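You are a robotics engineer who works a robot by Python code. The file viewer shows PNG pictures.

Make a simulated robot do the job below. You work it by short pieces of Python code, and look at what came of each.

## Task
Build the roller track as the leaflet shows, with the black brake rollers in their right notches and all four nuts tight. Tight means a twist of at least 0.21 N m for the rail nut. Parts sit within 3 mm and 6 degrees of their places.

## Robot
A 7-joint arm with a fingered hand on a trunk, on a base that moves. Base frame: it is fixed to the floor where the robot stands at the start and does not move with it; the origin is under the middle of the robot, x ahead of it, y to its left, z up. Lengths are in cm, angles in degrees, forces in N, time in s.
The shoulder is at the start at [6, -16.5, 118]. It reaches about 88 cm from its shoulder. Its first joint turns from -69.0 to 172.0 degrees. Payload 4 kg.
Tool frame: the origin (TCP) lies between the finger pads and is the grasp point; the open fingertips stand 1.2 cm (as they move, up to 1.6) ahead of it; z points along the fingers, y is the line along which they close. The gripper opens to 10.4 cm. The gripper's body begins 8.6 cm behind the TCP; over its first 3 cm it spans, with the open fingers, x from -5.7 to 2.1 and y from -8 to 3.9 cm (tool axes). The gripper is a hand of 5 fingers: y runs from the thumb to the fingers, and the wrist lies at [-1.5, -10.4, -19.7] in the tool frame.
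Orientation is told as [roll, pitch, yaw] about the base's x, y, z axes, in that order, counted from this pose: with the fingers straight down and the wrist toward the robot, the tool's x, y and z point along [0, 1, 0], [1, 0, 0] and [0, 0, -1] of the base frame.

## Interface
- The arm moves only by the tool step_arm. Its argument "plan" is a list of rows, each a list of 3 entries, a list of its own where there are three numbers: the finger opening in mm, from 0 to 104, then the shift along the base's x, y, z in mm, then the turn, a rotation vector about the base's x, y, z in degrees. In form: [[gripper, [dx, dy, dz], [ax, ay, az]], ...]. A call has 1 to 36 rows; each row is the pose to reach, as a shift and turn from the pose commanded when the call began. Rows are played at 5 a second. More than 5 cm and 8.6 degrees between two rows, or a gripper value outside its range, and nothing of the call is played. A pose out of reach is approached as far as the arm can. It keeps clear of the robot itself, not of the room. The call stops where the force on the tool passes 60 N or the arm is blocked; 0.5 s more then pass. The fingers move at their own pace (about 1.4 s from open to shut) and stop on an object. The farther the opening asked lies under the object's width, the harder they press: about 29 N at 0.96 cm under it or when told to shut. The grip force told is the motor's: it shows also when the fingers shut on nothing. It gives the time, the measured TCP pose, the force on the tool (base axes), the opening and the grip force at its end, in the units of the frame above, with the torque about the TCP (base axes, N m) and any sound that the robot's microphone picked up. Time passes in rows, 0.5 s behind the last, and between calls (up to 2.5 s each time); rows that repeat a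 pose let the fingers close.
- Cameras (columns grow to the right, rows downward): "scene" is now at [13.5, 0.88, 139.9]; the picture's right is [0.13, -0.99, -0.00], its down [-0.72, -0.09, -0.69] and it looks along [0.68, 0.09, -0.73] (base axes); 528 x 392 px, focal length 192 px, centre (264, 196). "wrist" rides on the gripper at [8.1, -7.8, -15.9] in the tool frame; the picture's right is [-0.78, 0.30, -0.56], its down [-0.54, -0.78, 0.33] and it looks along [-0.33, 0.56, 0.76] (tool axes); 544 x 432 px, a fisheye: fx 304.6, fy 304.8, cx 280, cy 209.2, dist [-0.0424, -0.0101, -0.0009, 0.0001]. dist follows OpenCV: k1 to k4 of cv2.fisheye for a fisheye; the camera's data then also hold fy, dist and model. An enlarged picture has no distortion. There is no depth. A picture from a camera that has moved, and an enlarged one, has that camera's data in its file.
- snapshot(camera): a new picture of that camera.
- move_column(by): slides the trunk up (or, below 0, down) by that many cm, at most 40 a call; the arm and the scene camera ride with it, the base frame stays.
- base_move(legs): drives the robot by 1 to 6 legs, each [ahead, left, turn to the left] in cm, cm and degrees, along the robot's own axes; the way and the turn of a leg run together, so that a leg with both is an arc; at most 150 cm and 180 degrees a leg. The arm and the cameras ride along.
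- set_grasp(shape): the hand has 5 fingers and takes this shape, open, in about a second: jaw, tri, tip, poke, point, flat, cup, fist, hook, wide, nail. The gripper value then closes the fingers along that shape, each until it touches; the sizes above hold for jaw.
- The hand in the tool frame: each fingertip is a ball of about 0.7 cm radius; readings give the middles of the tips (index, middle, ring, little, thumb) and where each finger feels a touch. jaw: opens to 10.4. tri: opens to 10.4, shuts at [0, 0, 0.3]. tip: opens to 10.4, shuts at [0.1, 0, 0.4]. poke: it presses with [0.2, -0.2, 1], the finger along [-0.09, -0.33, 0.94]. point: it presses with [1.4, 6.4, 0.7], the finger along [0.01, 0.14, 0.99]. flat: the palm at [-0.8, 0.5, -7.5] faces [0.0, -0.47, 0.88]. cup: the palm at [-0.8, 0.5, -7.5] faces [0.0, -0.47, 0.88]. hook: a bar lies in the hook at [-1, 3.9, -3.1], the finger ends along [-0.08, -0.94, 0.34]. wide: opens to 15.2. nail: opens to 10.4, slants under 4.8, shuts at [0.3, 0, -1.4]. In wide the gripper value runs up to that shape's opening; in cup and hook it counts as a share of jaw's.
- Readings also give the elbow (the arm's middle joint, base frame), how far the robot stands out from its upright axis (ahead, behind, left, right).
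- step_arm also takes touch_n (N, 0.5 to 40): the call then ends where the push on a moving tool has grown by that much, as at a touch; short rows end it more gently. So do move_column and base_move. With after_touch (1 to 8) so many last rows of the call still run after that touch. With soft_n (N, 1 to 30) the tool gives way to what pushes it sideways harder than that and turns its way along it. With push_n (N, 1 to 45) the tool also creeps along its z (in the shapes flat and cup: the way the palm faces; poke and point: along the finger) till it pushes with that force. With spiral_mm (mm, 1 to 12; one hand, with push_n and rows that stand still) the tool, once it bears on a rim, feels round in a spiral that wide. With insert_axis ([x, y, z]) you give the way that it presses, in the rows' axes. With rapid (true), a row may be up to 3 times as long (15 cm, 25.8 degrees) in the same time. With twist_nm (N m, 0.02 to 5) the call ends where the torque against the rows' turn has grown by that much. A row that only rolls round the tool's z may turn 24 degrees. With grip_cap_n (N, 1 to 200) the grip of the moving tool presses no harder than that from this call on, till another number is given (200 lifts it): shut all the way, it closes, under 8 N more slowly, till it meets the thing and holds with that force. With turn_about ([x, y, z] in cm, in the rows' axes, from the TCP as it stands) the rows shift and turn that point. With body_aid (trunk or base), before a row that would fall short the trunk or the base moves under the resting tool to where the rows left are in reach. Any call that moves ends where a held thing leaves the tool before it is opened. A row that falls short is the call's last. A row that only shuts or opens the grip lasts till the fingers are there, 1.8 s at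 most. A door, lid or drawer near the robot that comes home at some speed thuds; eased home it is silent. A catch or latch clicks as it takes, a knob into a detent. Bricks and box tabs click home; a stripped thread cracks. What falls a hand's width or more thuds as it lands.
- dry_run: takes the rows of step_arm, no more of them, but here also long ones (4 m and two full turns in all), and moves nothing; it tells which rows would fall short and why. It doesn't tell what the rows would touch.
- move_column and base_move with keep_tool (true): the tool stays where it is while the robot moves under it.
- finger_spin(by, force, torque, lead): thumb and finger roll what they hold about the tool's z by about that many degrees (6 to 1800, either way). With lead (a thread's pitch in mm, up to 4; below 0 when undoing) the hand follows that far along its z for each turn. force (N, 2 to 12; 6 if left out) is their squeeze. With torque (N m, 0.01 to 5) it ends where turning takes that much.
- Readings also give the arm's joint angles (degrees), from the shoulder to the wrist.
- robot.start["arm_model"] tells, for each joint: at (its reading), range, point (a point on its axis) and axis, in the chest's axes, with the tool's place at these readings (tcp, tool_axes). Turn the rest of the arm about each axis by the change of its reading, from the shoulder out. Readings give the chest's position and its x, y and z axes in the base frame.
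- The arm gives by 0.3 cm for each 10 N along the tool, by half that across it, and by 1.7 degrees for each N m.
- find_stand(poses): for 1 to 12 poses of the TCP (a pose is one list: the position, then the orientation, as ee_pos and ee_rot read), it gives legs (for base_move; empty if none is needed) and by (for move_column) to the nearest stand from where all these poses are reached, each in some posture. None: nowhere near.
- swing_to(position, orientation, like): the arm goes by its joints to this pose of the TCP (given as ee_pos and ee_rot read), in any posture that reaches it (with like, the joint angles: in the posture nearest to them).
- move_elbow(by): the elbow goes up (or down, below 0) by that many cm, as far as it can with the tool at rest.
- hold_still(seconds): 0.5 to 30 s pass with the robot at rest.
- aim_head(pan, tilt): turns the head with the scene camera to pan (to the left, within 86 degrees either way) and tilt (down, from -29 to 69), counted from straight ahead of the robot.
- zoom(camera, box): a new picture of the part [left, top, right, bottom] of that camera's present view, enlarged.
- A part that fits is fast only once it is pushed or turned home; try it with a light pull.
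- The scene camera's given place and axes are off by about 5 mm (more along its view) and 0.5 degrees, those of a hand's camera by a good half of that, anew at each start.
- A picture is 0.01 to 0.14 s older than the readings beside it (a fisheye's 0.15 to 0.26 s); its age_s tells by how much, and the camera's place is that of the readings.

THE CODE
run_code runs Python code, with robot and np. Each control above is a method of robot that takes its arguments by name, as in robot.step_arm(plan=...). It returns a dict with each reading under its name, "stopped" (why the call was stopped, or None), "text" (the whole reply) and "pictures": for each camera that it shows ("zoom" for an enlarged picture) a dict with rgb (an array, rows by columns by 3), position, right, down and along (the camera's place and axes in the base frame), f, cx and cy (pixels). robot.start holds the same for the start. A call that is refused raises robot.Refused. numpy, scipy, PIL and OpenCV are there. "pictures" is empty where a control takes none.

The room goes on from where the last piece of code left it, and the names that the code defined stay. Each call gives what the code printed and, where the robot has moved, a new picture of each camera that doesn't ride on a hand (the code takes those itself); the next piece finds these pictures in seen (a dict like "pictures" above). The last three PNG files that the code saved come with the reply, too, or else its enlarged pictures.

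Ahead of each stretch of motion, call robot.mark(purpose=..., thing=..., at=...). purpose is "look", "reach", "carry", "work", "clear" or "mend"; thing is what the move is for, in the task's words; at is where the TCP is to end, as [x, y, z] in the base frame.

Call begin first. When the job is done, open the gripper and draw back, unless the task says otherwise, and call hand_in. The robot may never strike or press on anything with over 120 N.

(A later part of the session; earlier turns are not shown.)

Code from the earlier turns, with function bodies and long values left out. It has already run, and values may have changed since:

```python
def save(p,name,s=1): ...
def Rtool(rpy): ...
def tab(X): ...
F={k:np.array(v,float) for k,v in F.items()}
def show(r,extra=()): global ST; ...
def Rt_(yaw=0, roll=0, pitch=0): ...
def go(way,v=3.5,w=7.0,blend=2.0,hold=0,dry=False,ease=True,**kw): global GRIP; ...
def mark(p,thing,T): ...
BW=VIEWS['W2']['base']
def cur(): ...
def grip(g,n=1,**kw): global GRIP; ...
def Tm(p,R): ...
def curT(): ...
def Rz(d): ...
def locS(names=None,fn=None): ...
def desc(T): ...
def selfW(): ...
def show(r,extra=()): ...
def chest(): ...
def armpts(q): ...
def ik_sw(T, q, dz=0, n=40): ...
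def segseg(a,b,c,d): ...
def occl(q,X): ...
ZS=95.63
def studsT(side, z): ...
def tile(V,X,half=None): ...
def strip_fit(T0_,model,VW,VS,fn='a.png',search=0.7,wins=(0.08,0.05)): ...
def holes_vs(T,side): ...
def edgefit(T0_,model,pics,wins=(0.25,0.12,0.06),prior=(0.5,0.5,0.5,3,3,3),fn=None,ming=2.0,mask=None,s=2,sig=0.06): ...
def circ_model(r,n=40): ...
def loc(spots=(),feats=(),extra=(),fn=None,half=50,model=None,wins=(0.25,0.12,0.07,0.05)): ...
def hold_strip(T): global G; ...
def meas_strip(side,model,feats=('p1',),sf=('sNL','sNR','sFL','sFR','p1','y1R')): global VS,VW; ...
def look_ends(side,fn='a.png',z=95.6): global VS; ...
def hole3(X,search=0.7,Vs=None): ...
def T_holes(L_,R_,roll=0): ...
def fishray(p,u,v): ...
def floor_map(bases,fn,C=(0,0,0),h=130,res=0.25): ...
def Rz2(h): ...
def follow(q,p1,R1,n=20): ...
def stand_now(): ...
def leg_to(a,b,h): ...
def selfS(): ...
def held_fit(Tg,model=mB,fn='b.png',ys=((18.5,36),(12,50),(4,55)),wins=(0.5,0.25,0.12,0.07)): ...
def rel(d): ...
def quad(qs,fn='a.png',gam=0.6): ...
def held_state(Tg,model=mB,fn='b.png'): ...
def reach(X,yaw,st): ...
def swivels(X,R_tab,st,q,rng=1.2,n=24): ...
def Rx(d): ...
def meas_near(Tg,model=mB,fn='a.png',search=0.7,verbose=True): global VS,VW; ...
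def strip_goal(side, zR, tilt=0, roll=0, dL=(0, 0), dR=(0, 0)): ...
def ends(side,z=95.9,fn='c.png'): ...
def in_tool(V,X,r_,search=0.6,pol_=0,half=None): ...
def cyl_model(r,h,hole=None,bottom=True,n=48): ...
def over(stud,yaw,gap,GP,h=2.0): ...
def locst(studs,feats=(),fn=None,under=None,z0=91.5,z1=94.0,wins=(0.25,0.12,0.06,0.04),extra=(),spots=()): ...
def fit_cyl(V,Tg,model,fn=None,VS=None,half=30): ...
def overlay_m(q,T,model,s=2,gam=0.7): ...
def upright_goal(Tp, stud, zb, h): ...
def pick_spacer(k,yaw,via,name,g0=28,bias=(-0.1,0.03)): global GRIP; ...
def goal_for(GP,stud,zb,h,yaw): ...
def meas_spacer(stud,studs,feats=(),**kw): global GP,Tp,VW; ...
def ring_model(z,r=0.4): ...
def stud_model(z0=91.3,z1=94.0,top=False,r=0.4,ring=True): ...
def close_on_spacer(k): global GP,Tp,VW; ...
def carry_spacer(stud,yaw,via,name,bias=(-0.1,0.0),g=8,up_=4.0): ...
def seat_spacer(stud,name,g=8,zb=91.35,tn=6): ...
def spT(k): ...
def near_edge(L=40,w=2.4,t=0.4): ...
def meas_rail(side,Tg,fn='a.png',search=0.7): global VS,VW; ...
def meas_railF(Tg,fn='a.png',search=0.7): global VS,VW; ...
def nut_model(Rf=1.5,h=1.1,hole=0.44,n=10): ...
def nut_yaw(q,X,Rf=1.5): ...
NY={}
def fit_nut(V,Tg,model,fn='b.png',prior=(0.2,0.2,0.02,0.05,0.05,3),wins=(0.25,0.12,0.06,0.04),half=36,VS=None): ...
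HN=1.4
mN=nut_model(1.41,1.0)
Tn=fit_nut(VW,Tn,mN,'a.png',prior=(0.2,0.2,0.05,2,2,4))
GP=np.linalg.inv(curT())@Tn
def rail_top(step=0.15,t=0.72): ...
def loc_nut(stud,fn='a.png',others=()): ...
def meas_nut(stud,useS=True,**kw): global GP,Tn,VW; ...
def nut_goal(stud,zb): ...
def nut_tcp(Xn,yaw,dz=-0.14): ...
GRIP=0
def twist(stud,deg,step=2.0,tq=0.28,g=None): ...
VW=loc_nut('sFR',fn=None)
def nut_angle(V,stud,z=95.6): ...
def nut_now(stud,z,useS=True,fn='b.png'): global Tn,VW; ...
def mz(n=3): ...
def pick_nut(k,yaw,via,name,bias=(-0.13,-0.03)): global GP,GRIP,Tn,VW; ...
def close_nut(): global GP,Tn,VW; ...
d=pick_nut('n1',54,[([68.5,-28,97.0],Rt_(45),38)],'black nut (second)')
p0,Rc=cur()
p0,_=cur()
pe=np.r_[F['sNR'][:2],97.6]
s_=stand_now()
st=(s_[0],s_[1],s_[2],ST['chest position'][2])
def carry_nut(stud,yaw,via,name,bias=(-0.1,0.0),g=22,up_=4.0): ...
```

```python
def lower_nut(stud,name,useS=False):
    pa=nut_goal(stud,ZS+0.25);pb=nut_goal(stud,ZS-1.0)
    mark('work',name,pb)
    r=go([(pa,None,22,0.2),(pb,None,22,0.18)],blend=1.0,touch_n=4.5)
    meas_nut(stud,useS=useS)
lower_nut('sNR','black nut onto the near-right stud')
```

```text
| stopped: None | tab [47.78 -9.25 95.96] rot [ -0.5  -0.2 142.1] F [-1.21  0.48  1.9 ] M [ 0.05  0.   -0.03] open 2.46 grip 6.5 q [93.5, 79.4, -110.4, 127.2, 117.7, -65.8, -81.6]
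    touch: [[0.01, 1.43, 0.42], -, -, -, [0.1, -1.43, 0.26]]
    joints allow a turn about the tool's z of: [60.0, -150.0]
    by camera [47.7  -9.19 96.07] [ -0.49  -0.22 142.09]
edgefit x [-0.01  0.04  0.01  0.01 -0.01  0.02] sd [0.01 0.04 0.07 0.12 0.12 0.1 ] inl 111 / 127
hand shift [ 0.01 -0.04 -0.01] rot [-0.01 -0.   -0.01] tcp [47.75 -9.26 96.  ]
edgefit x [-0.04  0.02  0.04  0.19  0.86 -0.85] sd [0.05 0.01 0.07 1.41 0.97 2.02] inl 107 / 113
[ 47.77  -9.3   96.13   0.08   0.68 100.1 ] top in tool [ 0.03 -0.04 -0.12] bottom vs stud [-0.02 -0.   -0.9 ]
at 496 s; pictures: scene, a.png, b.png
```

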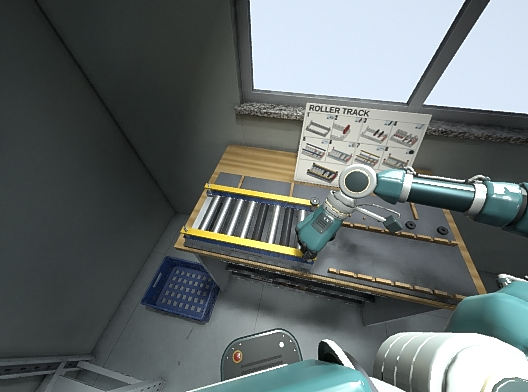

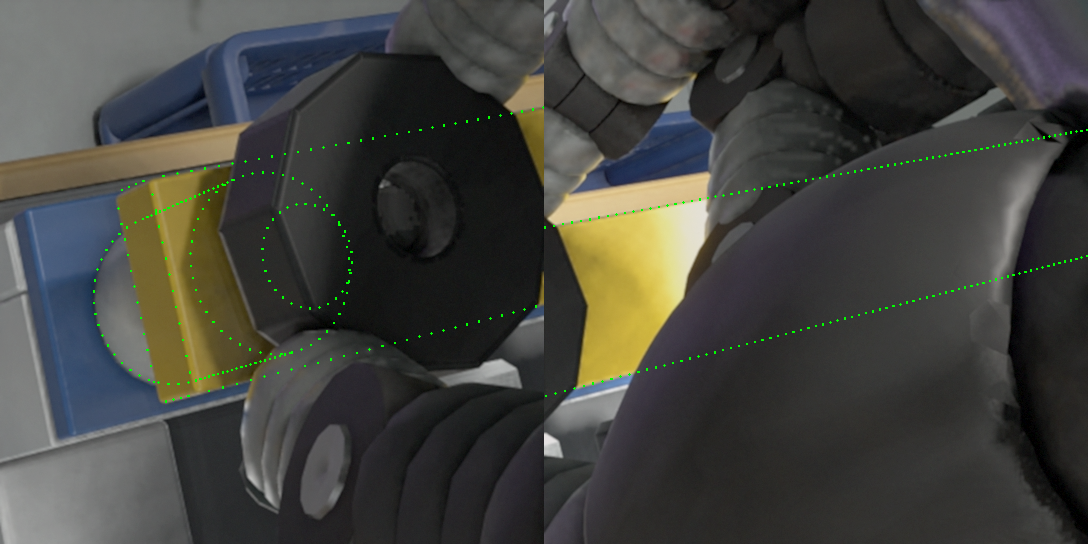

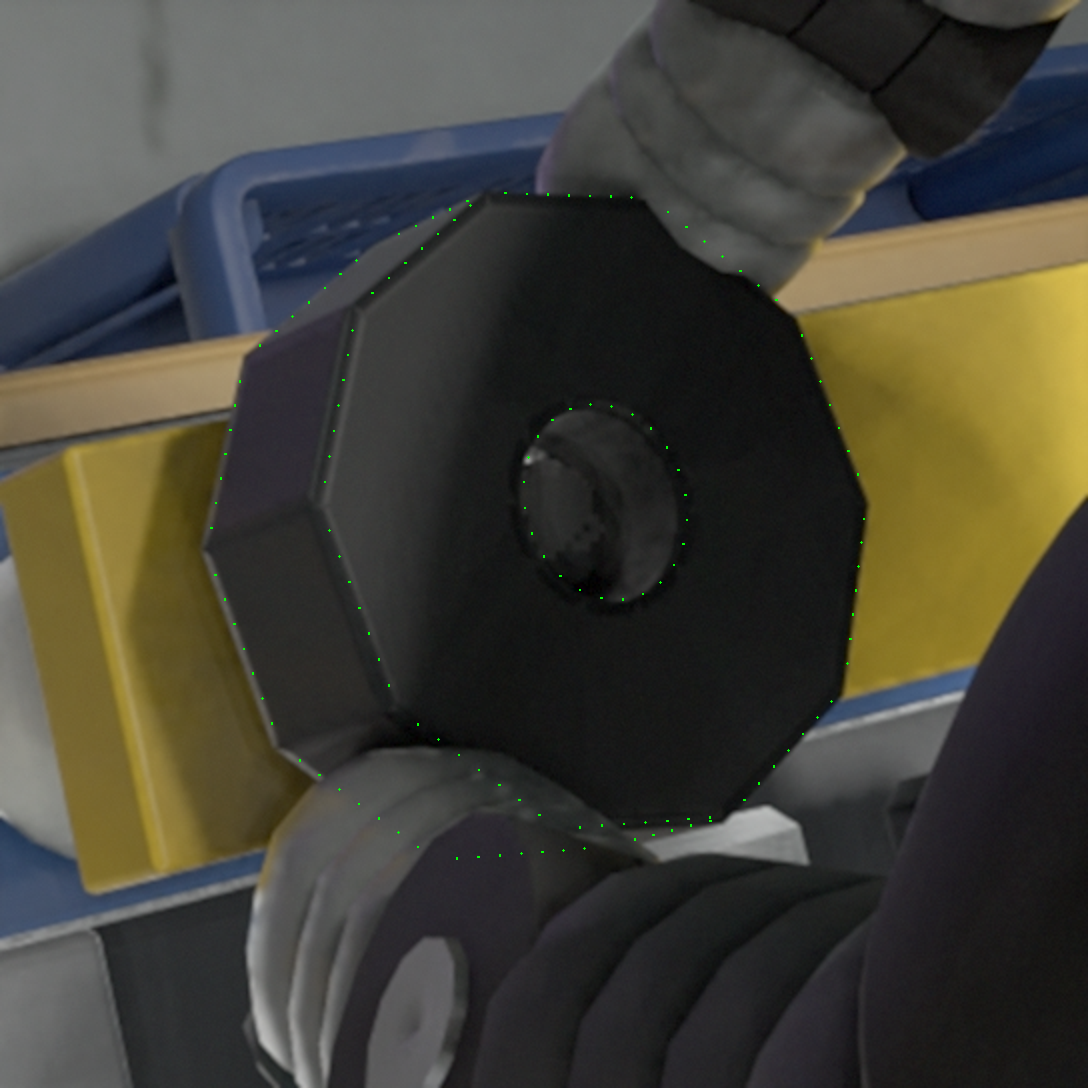

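```python
def spin(stud,by,name,**kw):
    global GRIP
    mark('work',name,cur()[0]-[0,0,by/360*0.2])
    r=robot.finger_spin(by=by,force=6,lead=2.0,**kw);show(r,('fingertips',));GRIP=r['opening']*10;return r
r=spin('sNR',1020,'screw the black nut down on the near-right stud')
nut_now('sNR',95.6,useS=False);
```

```text
| stopped: None | tab [47.85 -9.26 95.37] rot [ -0.3  -0.1 142.1] F [ 0.58 -0.44  0.3 ] M [ 0.03  0.01 -0.01] open 2.87 grip 0.0 q [92.7, 79.2, -110.8, 127.0, 117.1, -65.0, -81.9]
    fingertips: [[0.67, 2.21, 0.4], [-0.94, -0.22, -5.13], [-2.5, -0.54, -5.95], [-3.7, -0.59, -6.47], [-0.65, -2.27, 0.32]]
    fingers rolled: 1024.0
    strokes: 25
    by camera [47.89 -9.25 95.34] [ -0.41  -0.06 142.  ]
edgefit x [ 0.1   0.06  0.01 -0.   -0.01  0.  ] sd [0.01 0.04 0.07 0.12 0.12 0.09] inl 127 / 139
hand shift [-0.1  -0.06 -0.01] rot [-0.05  0.05  0.04] tcp [47.77 -9.31 95.34]
edgefit x [-0.    0.01  0.06 -0.2   0.43 -0.28] sd [0.01 0.04 0.05 0.72 0.85 1.94] inl 107 / 116
nut 7.5 [47.78 -9.31 95.66 -0.2   0.43  7.22] in tool [-0.01 -0.01 -0.32] gap to rail 0.092
at 546 s; pictures: scene, b.png
```

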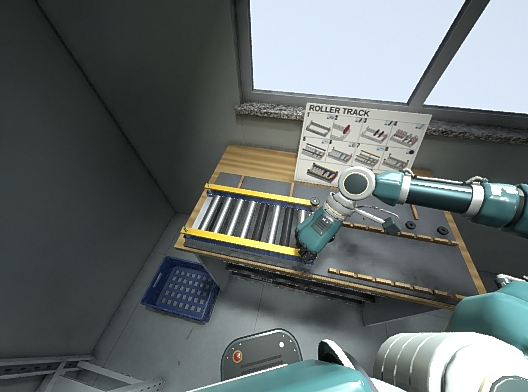

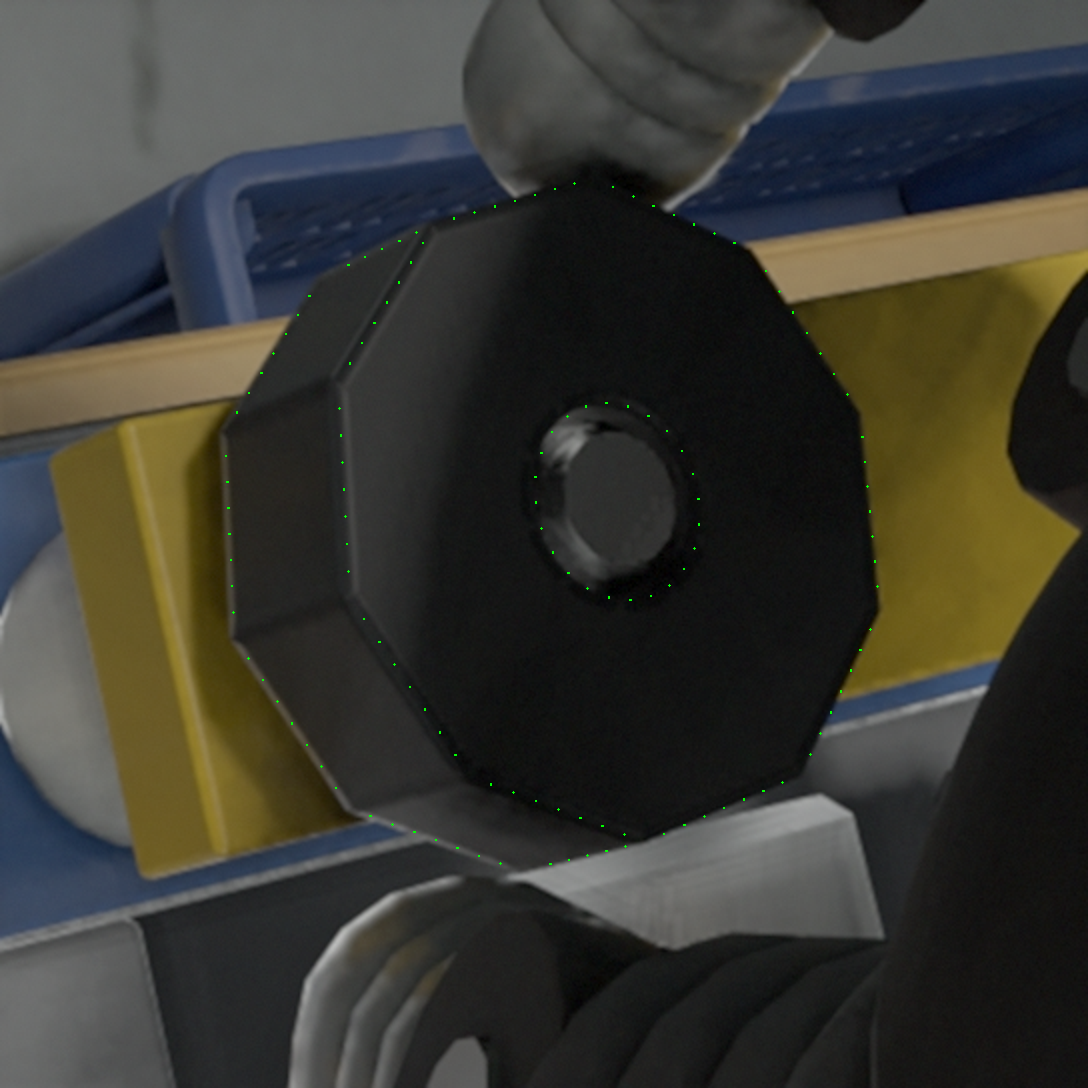

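```python
import inspect
print(curT())
print(NY)
print({k:F[k] for k in F if k in ('sNL','sNR','sFL','sFR','n2','n3')})
```

```text
[[-0.61 -0.79  0.   47.77]
 [-0.79  0.61  0.01 -9.31]
 [-0.01  0.   -1.   95.34]
 [ 0.    0.    0.    1.  ]]
{'n0': np.float64(21.0), 'n1': np.float64(18.0), 'n2': np.float64(18.0), 'n3': np.float64(20.0)}
{'sNL': array([47.42, 27.69, 95.63]), 'sFL': array([65.41, 27.86, 95.63]), 'sNR': array([47.78, -9.32, 95.62]), 'sFR': array([65.78, -9.14, 95.63]), 'n2': array([ 69.08, -43.06,  87.62]), 'n3': array([ 69.19, -53.06,  87.62])}
at 546 s; pictures: none, as the robot has not moved
```

```python
mark('work','rail nut on the near right stud',cur()[0])
r=robot.finger_spin(by=200,force=6,lead=0.2);show(r,('fingertips',));GRIP=r['opening']*10;print(r['text'])
nut_now('sNR',95.58,useS=False)
```

```text
| stopped: None | tab [47.68 -8.97 95.35] rot [   0.1   -0.1 -188.4] F [ 0.   0.  -0.1] M [-0.   -0.01  0.  ] open 3.2 grip 0.1 q [83.8, 68.8, -99.9, 122.6, 116.8, -81.9, -98.6]
    mean force: [-0.1, 0.31, 0.28]
    fingertips: [[-0.02, 2.37, 0.43], [-0.9, -0.56, -4.78], [-2.48, -0.74, -5.76], [-3.54, -0.77, -6.32], [-0.13, -2.29, 0.25]]
    fingers rolled: 199.0
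    strokes: 6
    by camera [47.79 -9.02 95.35] [  0.14  -0.08 171.53]
clock: 580.2
ee_pos: [47.62, 9.3, 95.35]
ee_rot: [0.1, -0.1, -166.7]
wrist_force: [0.0, 0.0, -0.1]
mean force: [-0.1, 0.31, 0.28]
moment: [0.0, -0.01, 0.0]
opening: 3.2
finger_force: 0.1
shape: tip
fingertips: [[-0.02, 2.37, 0.43], [-0.9, -0.56, -4.78], [-2.48, -0.74, -5.76], [-3.54, -0.77, -6.32], [-0.13, -2.29, 0.25]]
joint angles: [83.8, 68.8, -99.9, 122.6, 116.8, -81.9, -98.6]
elbow: [61.18, -17.41, 122.02]
trunk travel left (down, up): [-73.5, 17.5]
robot x, y, heading: [12.96, 1.01, 46.2]
stands out: [46.1, 24.0, 24.0, 54.9]
chest position: [13.65, 0.63, 124.08]
chest axes: [[0.6917, 0.7222, -0.0017], [-0.7222, 0.6917, 0.0032], [0.0035, -0.001, 1.0]]
head pan, tilt: [-12.0, 51.9]
fingers rolled: 199.0
strokes: 6
edgefit x [ 0.07  0.09 -0.   -0.   -0.02 -0.05] sd [0.02 0.03 0.07 0.11 0.12 0.07] inl 174 / 185
hand shift [-0.07 -0.09  0.  ] rot [0.02 0.03 0.08] tcp [47.66 -9.09 95.35]
edgefit x [-0.02  0.02  0.07 -0.11  0.14 -0.02] sd [0.02 0.03 0.05 0.77 0.8  1.79] inl 124 / 132
nut 13.5 [47.76 -9.31 95.65 -0.11  0.14 13.48] in tool [ 0.21 -0.13 -0.29] gap to rail 0.076
at 580 s; pictures: scene, b.png
```

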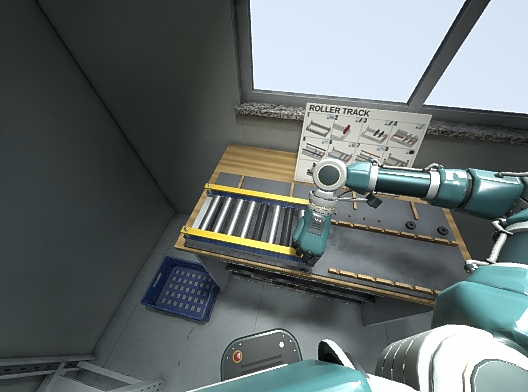

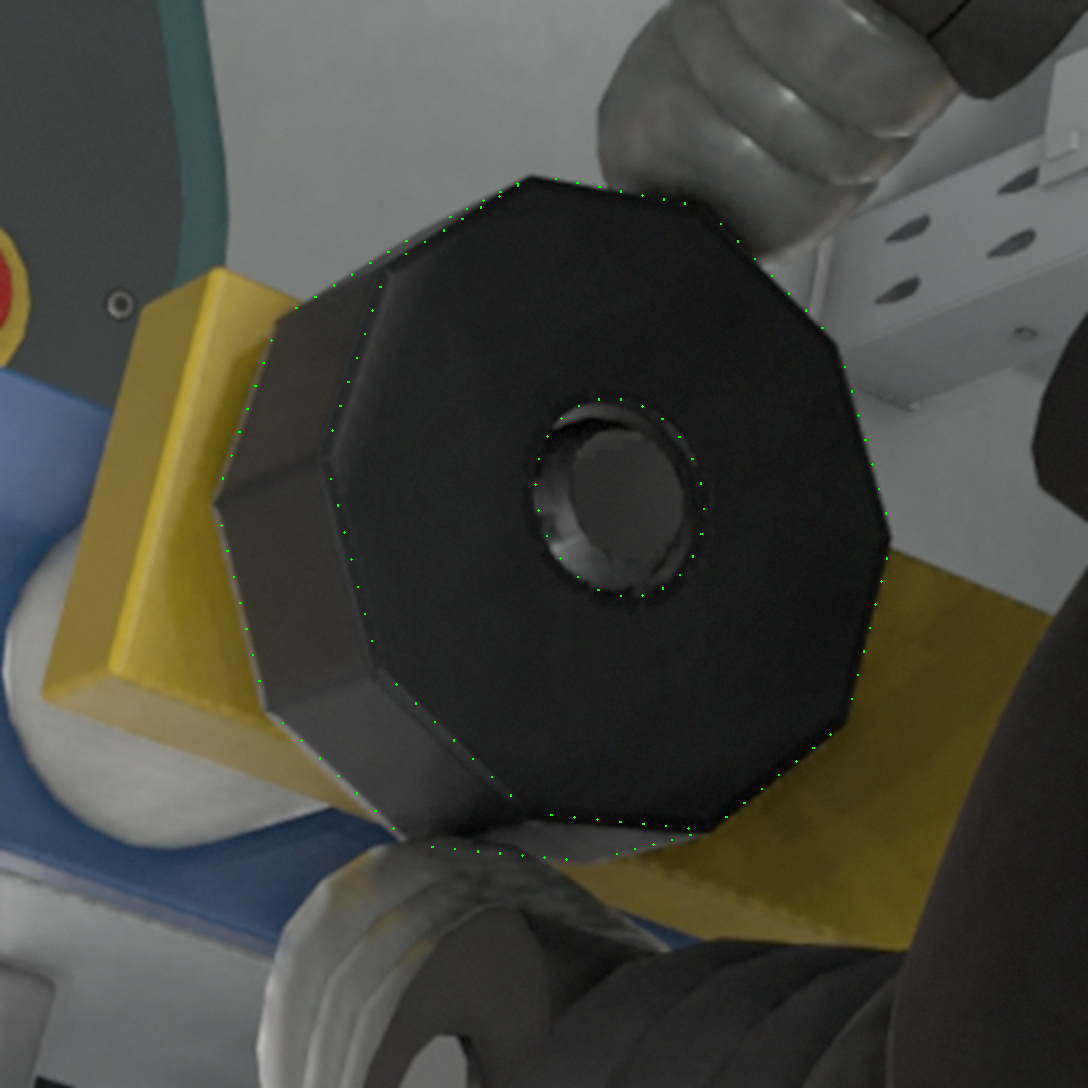

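```python
R=Rt_(156.5);pn=np.r_[F['sNR'][:2],95.42]-tab(R@[0.04,-0.05,0]);print(pn,cur()[0])
mark('work','rail nut on the near right stud',pn)
go([(pn,R,32,0.5)],w=8,blend=0.5)
grip(15,2)
mz(1)
```

```text
[47.75 -9.26 95.42] [47.66 -9.09 95.35]
| stopped: None | tab [47.74 -9.1  95.38] rot [ -0.2   0.  156.5] F [0.95 0.48 0.4 ] M [-0.01  0.01  0.02] open 3.22 grip 0.1 q [82.6, 74.4, -98.8, 124.5, 117.0, -74.7, -89.8]
    joints allow a turn about the tool's z of: [70.0, -140.0]
    by camera [47.93 -9.13 95.46] [ -0.24  -0.08 156.4 ]
| stopped: None | tab [47.78 -9.1  95.38] rot [ -0.2   0.  156.5] F [ 1.63 -0.22  0.5 ] M [ 0.    0.   -0.04] open 2.09 grip 21.9 q [82.6, 74.4, -98.8, 124.5, 117.0, -74.7, -89.8]
    mean force: [0.27, 0.25, -0.02]
    fingertips: [[-0.01, 1.71, 0.35], [-0.77, -0.4, -5.41], [-2.47, -0.75, -6.16], [-3.6, -0.63, -6.68], [-0.01, -1.9, 0.29]]
    touch: [[-0.04, 1.34, 0.45], -, -, -, [-0.06, -1.36, 0.25]]
    joints allow a turn about the tool's z of: [70.0, -140.0]
    by camera [47.97 -9.14 95.45] [ -0.26  -0.05 156.46]
| stopped: None | tab [47.75 -9.06 95.43] rot [ -0.3  -0.1 156.2] F [1.35 0.43 0.6 ] M [ 0.01 -0.02 -0.01] open 2.24 grip 22.9 q [82.6, 74.6, -98.8, 124.5, 117.0, -74.6, -89.8]
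    mean force: [0.77, 3.2, 0.24]
    fingertips: [[0.19, 1.79, 0.41], [-0.74, -0.25, -5.85], [-2.35, -0.74, -6.36], [-3.58, -0.55, -7.0], [0.09, -1.87, 0.31]]
    touch: [[0.18, 1.33, 0.46], -, -, -, [0.1, -1.35, 0.31]]
    by camera [47.93 -8.95 95.44] [ -0.3   -0.13 156.21]
Mz [-0.04, -0.01] -0.025
at 583 s; pictures: scene
```

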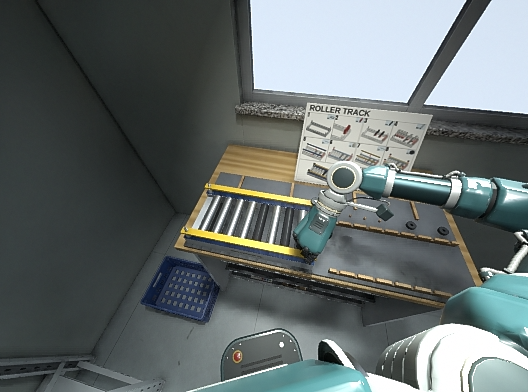

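```python
mark('work','tighten the rail nut on the near right stud',cur()[0])
r=twist('sNR',54,step=2.0,tq=0.29)
mz(2)
```

```text
| stopped: stopped in row 16: the torque grew by the amount asked; the commanded pose is now the measured one | tab [47.95 -9.18 95.43] rot [ -0.2  -0.1 129.8] F [1.32 0.34 0.3 ] M [ 0.01 -0.01  0.3 ] open 2.02 grip 23.1 q [80.0, 83.6, -97.7, 129.4, 113.3, -60.7, -71.4]
    fingertips: [[0.19, 1.79, 0.41], [-0.83, -0.35, -5.97], [-2.52, -0.34, -6.52], [-3.73, -0.6, -7.03], [0.08, -1.82, 0.23]]
    touch: [[0.04, 1.53, 0.39], -, -, -, [0.17, -1.23, 0.24]]
    joints allow a turn about the tool's z of: [50.0, -170.0]
    stopped in row 16: the torque grew by the amount asked; the commanded pose is now the measured one
    by camera [47.99 -9.17 95.4 ] [ -0.27  -0.09 129.75]
| stopped: None | tab [47.9  -9.17 95.42] rot [ -0.2  -0.2 129.9] F [ 1.21 -1.02  1.  ] M [-0.02 -0.03  0.27] open 2.14 grip 18.4 q [80.0, 83.6, -97.7, 129.5, 113.3, -60.7, -71.3]
    mean force: [1.47, -0.55, 0.79]
    fingertips: [[0.01, 1.79, 0.32], [-0.83, -0.35, -5.97], [-2.52, -0.34, -6.52], [-3.73, -0.6, -7.03], [0.12, -1.86, 0.29]]
    touch: [[-0.03, 1.48, 0.44], -, -, -, [0.19, -1.39, 0.3]]
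    by camera [47.94 -9.16 95.39] [ -0.2   -0.09 129.83]
Mz [0.3, 0.32, 0.27] 0.297
at 589 s; pictures: scene
```

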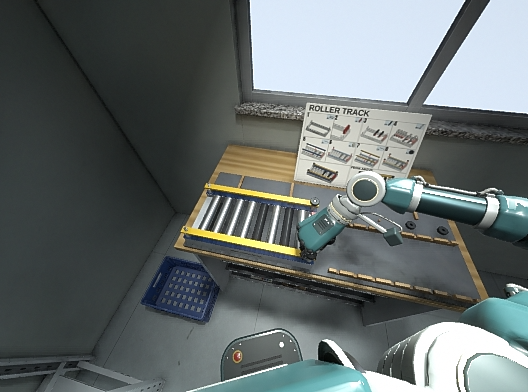

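```python
nut_now('sNR',95.58,useS=False)
p0,R0=cur()
gp=np.r_[F['n2'][:2],87.52]
for yaw in (54,90):
    R=Rt_(yaw)
    way=[(np.r_[p0[:2],98.5],None,38,2.0),([58,-27,97],Rt_((yaw+130)/2-10),38),(gp+[0,0,4.5],R,38),(gp+[0,0,1.2],R,38,1.8),(gp,R,38,0.9)]
    go(way,v=3.8,w=8,blend=2,hold=1,dry=True)
```

```text
edgefit x [ 0.04  0.05  0.    0.   -0.01  0.04] sd [0.01 0.04 0.07 0.12 0.12 0.07] inl 138 / 159
hand shift [-0.04 -0.05 -0.  ] rot [ 0.02  0.06 -0.  ] tcp [47.88 -9.21 95.4 ]
edgefit x [ 0.03  0.    0.07 -0.28  0.26 -0.81] sd [0.02 0.03 0.05 0.8  0.79 1.99] inl 98 / 107
nut 32.5 [47.8  -9.31 95.65 -0.28  0.26 31.69] in tool [ 0.12 -0.03 -0.25] gap to rail 0.078
19 every row is in reach
fingertips at the last pose, as now bent (base frame): [[80.5, -12.7, 87.1], [80.8, -14.9, 93.4], [82.4, -15.5, 94.0], [83.5, -15.9, 94.5], [79.5, -16.3, 87.2]]
19 every row is in reach
fingertips at the last pose, as now bent (base frame): [[79.4, -12.8, 87.1], [80.9, -14.4, 93.4], [82.6, -13.9, 94.0], [83.7, -13.6, 94.5], [80.7, -16.3, 87.2]]
at 589 s; pictures: scene, b.png
```

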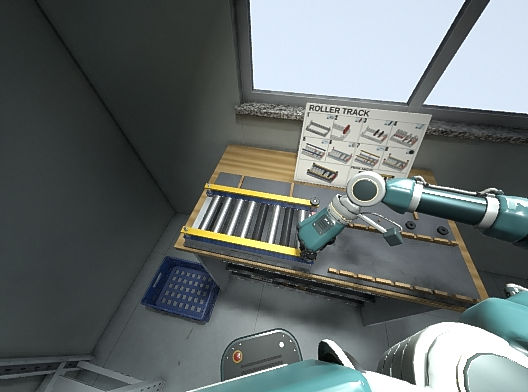

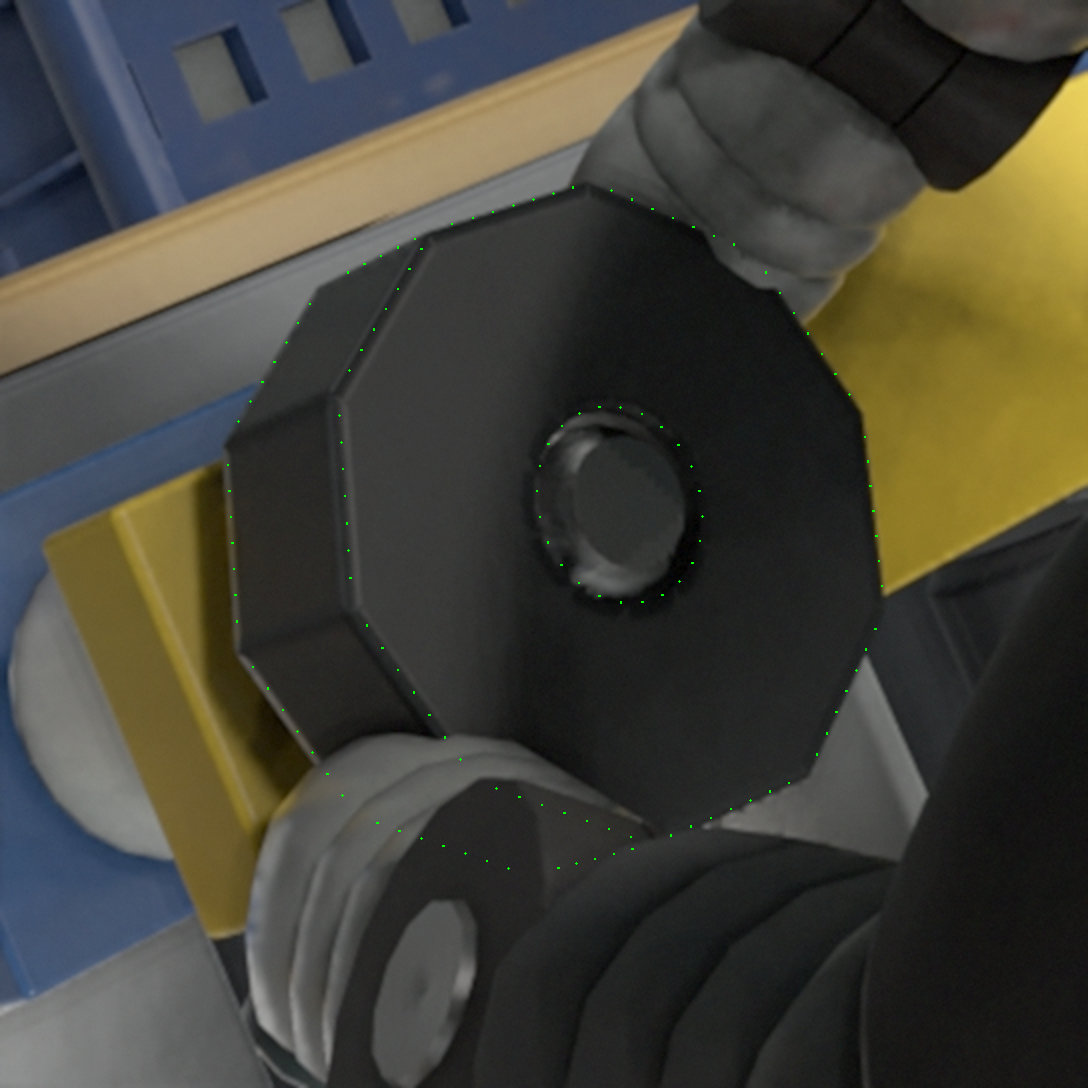

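```python
d=pick_nut('n2',54,[([58,-27,97],Rt_(85),38)],'third rail nut')
```

```text
| stopped: None | tab [ 69.05 -43.19  87.36] rot [ 0.1  0.4 53.8] F [ 0.34 -0.78 -0.6 ] M [0.   0.   0.03] open 3.85 grip 0.0 q [80.0, 98.0, -112.3, 74.6, 144.1, -45.9, -83.2]
    joints allow a turn about the tool's z of: [30.0, -110.0]
    by camera [ 69.01 -43.04  87.47] [-0.03  0.5  53.93]
edgefit x [-0.   -0.13  0.01  0.    0.    0.48] sd [0.03 0.01 0.04 0.05 0.05 1.73] inl 103 / 116
[ 68.99 -43.22  87.63   0.     0.    18.48] in tool [-0.03 -0.11 -0.21]
at 595 s; pictures: scene, a.png
```

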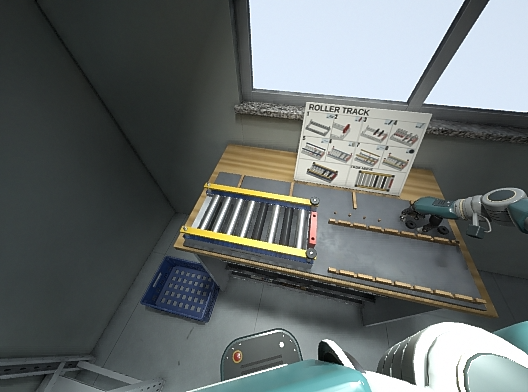

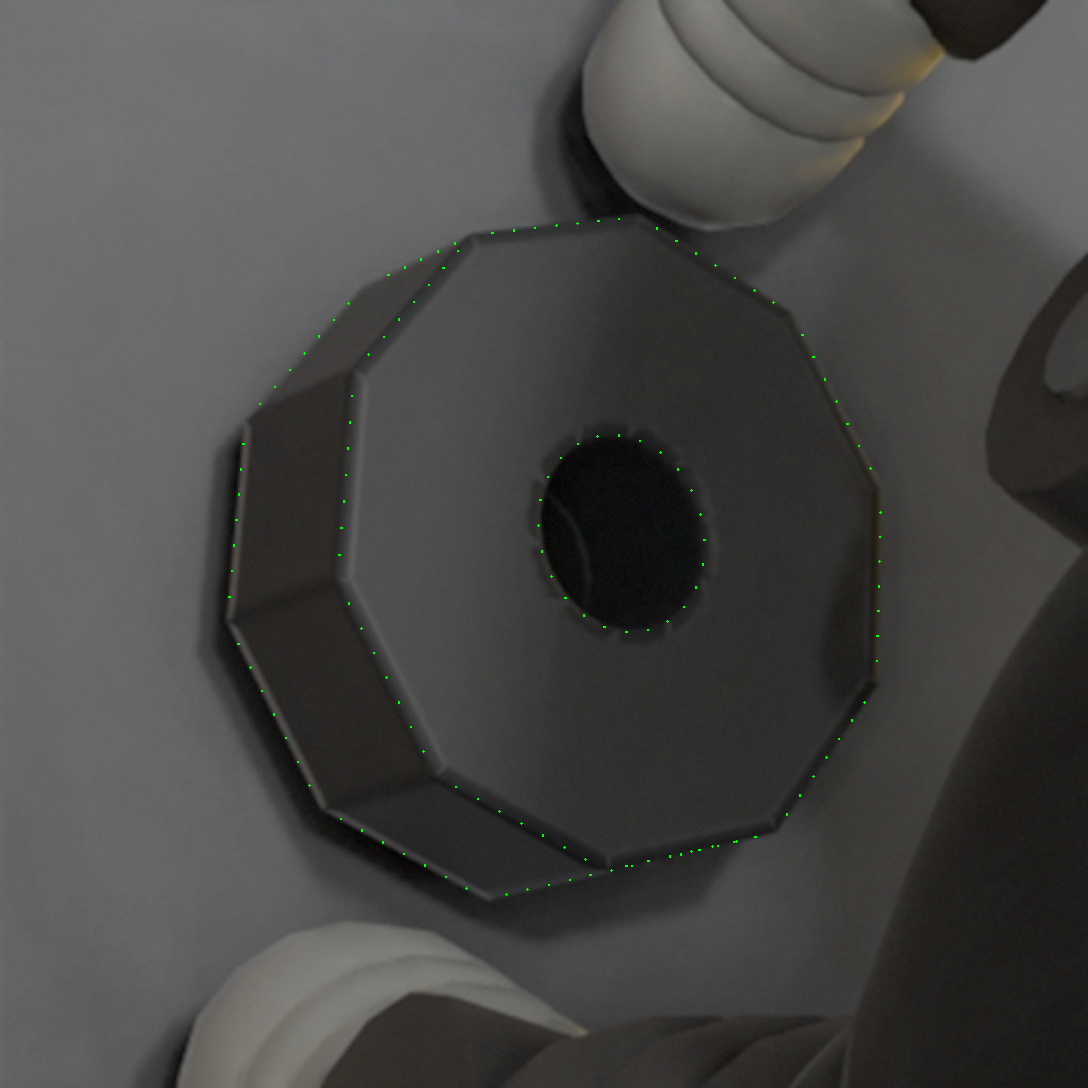

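```python
close_nut()
p0,_=cur()
for yaw in (45,54,70,90):
    R=Rt_(yaw);pe=np.r_[F['sFL'][:2],ZS+0.55+1.2]
    print('yaw',yaw)
    way=[(p0+[0,0,4],None,22,2.0),(np.array([65,-22,98.5]),Rt_((54+yaw)/2),22),(np.array([62,5,98.5]),R,22),(pe,R,22),(pe-[0,0,2],R,22),(pe-[0,0,2],Rt_(yaw-45),22)]
    go(way,v=4.5,w=8,dry=True)
```

```text
| stopped: None | tab [ 68.98 -43.1   87.54] rot [ 0.1  0.4 53.8] F [-0.02  0.22  0.3 ] M [ 0.04 -0.04  0.01] open 2.4 grip 12.9 q [80.0, 98.2, -112.1, 74.9, 143.9, -45.8, -83.0]
    mean force: [0.1, 0.28, -0.04]
    fingertips: [[0.11, 1.8, 0.45], [-0.85, -0.39, -5.35], [-2.52, -0.7, -5.98], [-3.64, -0.63, -6.7], [0.1, -2.0, 0.35]]
    touch: [[-0.02, 1.38, 0.44], -, -, -, [0.14, -1.5, 0.33]]
    joints allow a turn about the tool's z of: [30.0, -110.0]
    by camera [ 68.98 -43.    87.6 ] [ 0.04  0.31 53.85]
edgefit x [ 0.07  0.01  0.02  0.7   0.84 -1.92] sd [0.03 0.01 0.05 1.2  0.93 2.06] inl 107 / 114
[ 69.05 -43.19  87.64   0.69   0.85  16.56] [-0.14 -0.07 -0.07]
yaw 45
27 every row is in reach
fingertips at the last pose, as now bent (base frame): [[52.1, 50.8, 94.9], [50.4, 49.2, 100.6], [50.7, 47.5, 101.3], [51.1, 46.5, 102.0], [48.7, 49.5, 95.0]]
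yaw 54
27 every row is in reach
fingertips at the last pose, as now bent (base frame): [[52.0, 51.1, 94.9], [50.5, 49.2, 100.6], [51.1, 47.6, 101.3], [51.7, 46.6, 102.0], [48.8, 49.2, 95.0]]
yaw 70
27 every row is in reach
fingertips at the last pose, as now bent (base frame): [[51.7, 51.4, 94.9], [50.8, 49.2, 100.6], [51.8, 47.8, 101.3], [52.6, 47.1, 102.0], [49.1, 48.8, 95.0]]
yaw 90
27 every row is in reach
fingertips at the last pose, as now bent (base frame): [[51.1, 51.8, 94.9], [51.1, 49.4, 100.6], [52.5, 48.4, 101.3], [53.5, 48.0, 102.0], [49.6, 48.4, 95.0]]
at 597 s; pictures: scene, b.png
```

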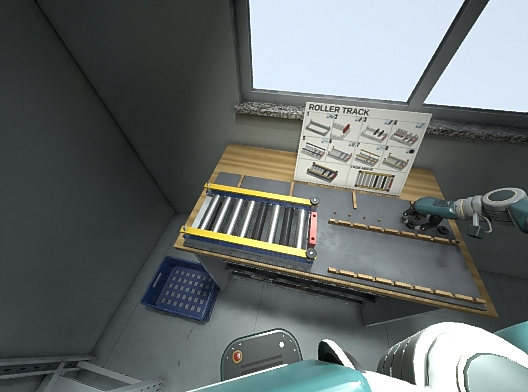

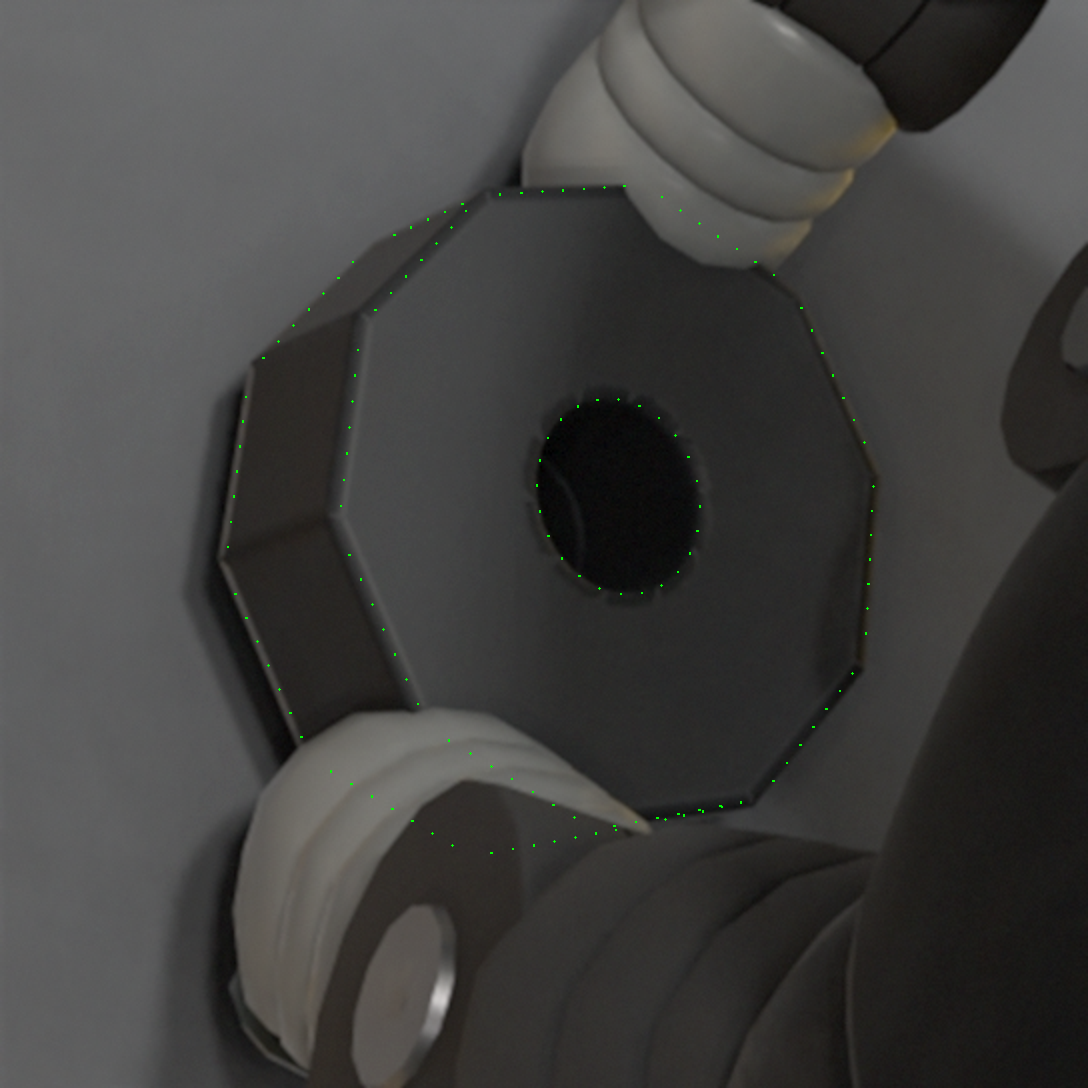

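```python
R=Rt_(64)
r=carry_nut('sFL',64,[(np.array([67,-24,98.8]),Rt_(57),22),(np.array([65.6,8,98.8]),R,22)],'third rail nut to the far left stud',bias=(-0.05,0.0))
meas_nut('sFL',useS=False)
```

```text
| stopped: None | tab [65.25 27.95 97.48] rot [-0.2 -0.3 63.9] F [ 0.52 -0.31 -0.3 ] M [ 0.01 -0.   -0.01] open 2.22 grip 2.5 q [82.2, 23.1, -90.2, 86.6, 64.5, -53.1, 30.8]
    mean force: [-0.23, -0.09, -0.2]
    touch: [[-0.13, 1.24, 0.47], -, -, -, [0.11, -1.51, 0.22]]
    joints allow a turn about the tool's z of: [140.0, -90.0]
    by camera [65.19 27.91 97.3 ] [-0.24 -0.28 64.04]
edgefit x [ 0.07  0.    0.   -0.    0.02  0.03] sd [0.03 0.02 0.06 0.11 0.12 0.08] inl 234 / 245
hand shift [-0.07 -0.   -0.  ] rot [ 0.02  0.   -0.1 ] tcp [65.15 27.93 97.39]
edgefit x [-0.04 -0.02 -0.   -1.88  1.17 -3.53] sd [0.05 0.01 0.07 1.39 1.12 2.06] inl 99 / 107
[65.22 27.77 97.46 -1.08  1.32 23.14] top in tool [-0.13 -0.11 -0.07] bottom vs stud [-0.21 -0.13  0.43]
at 604 s; pictures: scene, a.png, b.png
```

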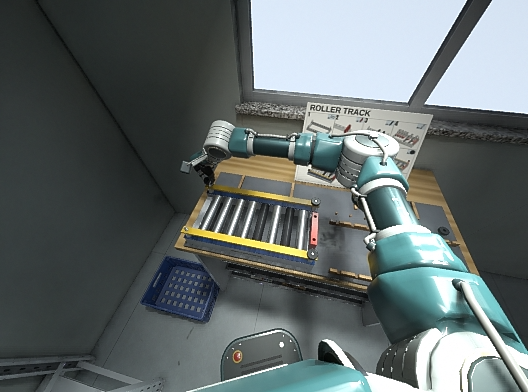

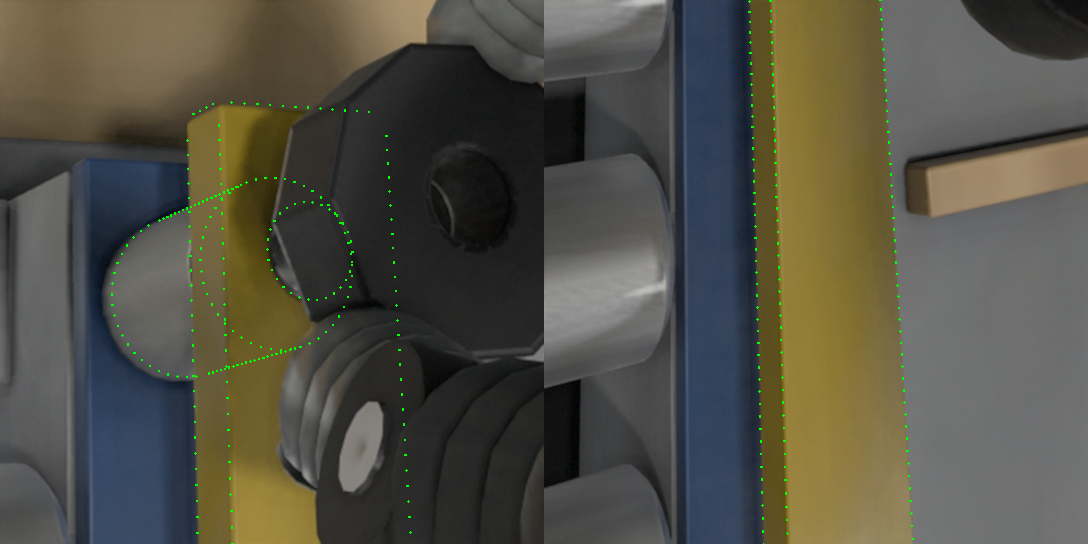

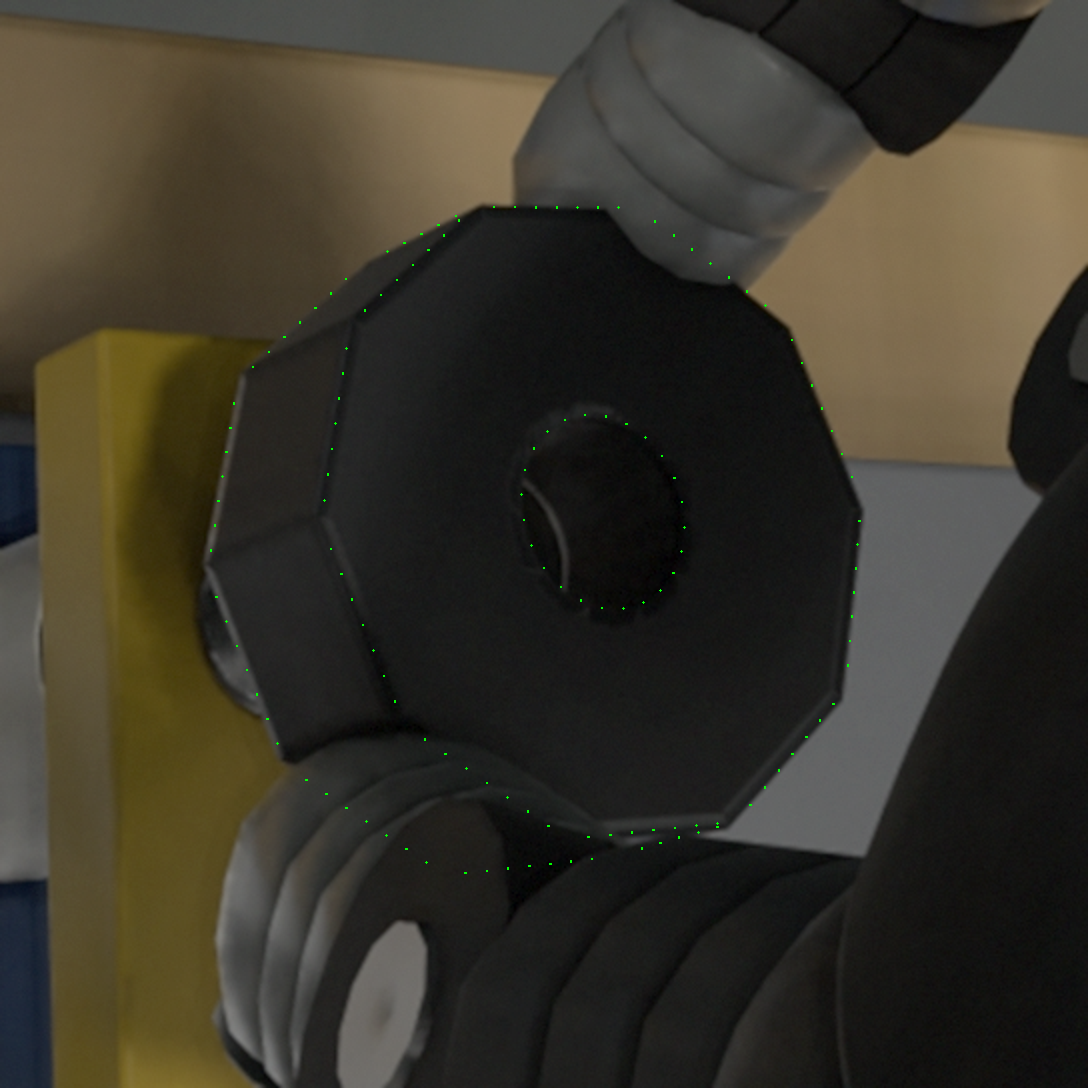

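```python
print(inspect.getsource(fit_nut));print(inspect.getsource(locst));print(list(F.keys()))
VS=selfS()
q=tile(VS,F['sFL']+[0,0,0.3],14)
print(q.keys())
save(q['rgb'] if 'rgb' in q else q['im'],'c.png')
```

```text
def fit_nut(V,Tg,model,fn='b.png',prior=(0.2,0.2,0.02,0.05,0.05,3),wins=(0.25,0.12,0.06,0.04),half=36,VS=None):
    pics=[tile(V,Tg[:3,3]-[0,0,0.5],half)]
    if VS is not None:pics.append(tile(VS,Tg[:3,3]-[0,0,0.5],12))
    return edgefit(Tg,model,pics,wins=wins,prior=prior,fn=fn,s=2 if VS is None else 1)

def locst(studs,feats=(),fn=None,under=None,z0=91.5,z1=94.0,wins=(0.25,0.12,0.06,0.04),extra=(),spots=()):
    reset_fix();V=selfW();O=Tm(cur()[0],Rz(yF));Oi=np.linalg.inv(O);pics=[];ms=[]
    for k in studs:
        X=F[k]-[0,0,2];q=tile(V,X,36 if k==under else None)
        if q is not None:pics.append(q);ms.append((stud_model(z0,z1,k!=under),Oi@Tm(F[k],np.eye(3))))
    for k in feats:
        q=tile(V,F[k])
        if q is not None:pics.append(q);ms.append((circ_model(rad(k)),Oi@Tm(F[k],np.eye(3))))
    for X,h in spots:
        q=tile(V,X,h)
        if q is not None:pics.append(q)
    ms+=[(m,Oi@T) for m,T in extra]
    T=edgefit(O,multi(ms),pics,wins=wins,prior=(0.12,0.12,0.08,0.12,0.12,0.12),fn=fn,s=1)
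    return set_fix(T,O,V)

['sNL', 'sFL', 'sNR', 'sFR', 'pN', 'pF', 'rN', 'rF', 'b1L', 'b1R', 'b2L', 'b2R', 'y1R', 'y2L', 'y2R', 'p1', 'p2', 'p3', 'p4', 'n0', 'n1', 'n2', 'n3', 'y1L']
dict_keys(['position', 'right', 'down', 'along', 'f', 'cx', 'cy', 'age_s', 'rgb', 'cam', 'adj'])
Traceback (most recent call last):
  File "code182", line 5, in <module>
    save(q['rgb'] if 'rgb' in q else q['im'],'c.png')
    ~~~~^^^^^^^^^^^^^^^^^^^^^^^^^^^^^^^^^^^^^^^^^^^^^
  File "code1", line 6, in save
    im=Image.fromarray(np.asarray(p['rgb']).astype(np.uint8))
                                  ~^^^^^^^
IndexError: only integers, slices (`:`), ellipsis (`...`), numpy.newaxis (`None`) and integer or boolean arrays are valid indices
at 604 s; pictures: 1808_zoom.png
```

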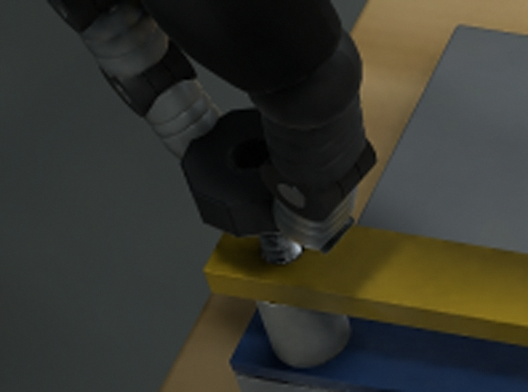

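```python
lower_nut('sFL','third rail nut onto the far left stud')
```

```text
| stopped: None | tab [65.5  28.05 95.97] rot [-0.2 -0.3 63.9] F [-0.65 -0.82 -0.4 ] M [ 0.01 -0.   -0.03] open 2.24 grip 2.9 q [80.8, 22.6, -90.5, 85.2, 63.5, -51.8, 30.4]
    touch: [[0.04, 1.3, 0.31], -, -, -, [0.16, -1.58, 0.36]]
    joints allow a turn about the tool's z of: [130.0, -90.0]
    by camera [65.4  28.12 96.04] [-0.22 -0.26 63.96]
edgefit x [ 0.11  0.03  0.01  0.02  0.02 -0.01] sd [0.03 0.02 0.06 0.11 0.12 0.08] inl 231 / 240
hand shift [-0.11 -0.03 -0.01] rot [ 0.01 -0.01 -0.02] tcp [65.35 28.05 96.  ]
edgefit x [-0.05  0.01  0.03  0.45 -0.9  -3.39] sd [0.05 0.01 0.07 1.31 1.11 2.05] inl 103 / 107
[65.37 27.88 96.1  -0.7   0.38 19.77] top in tool [-0.1  -0.15 -0.1 ] bottom vs stud [-0.05 -0.   -0.93]
at 606 s; pictures: scene, a.png, b.png
```

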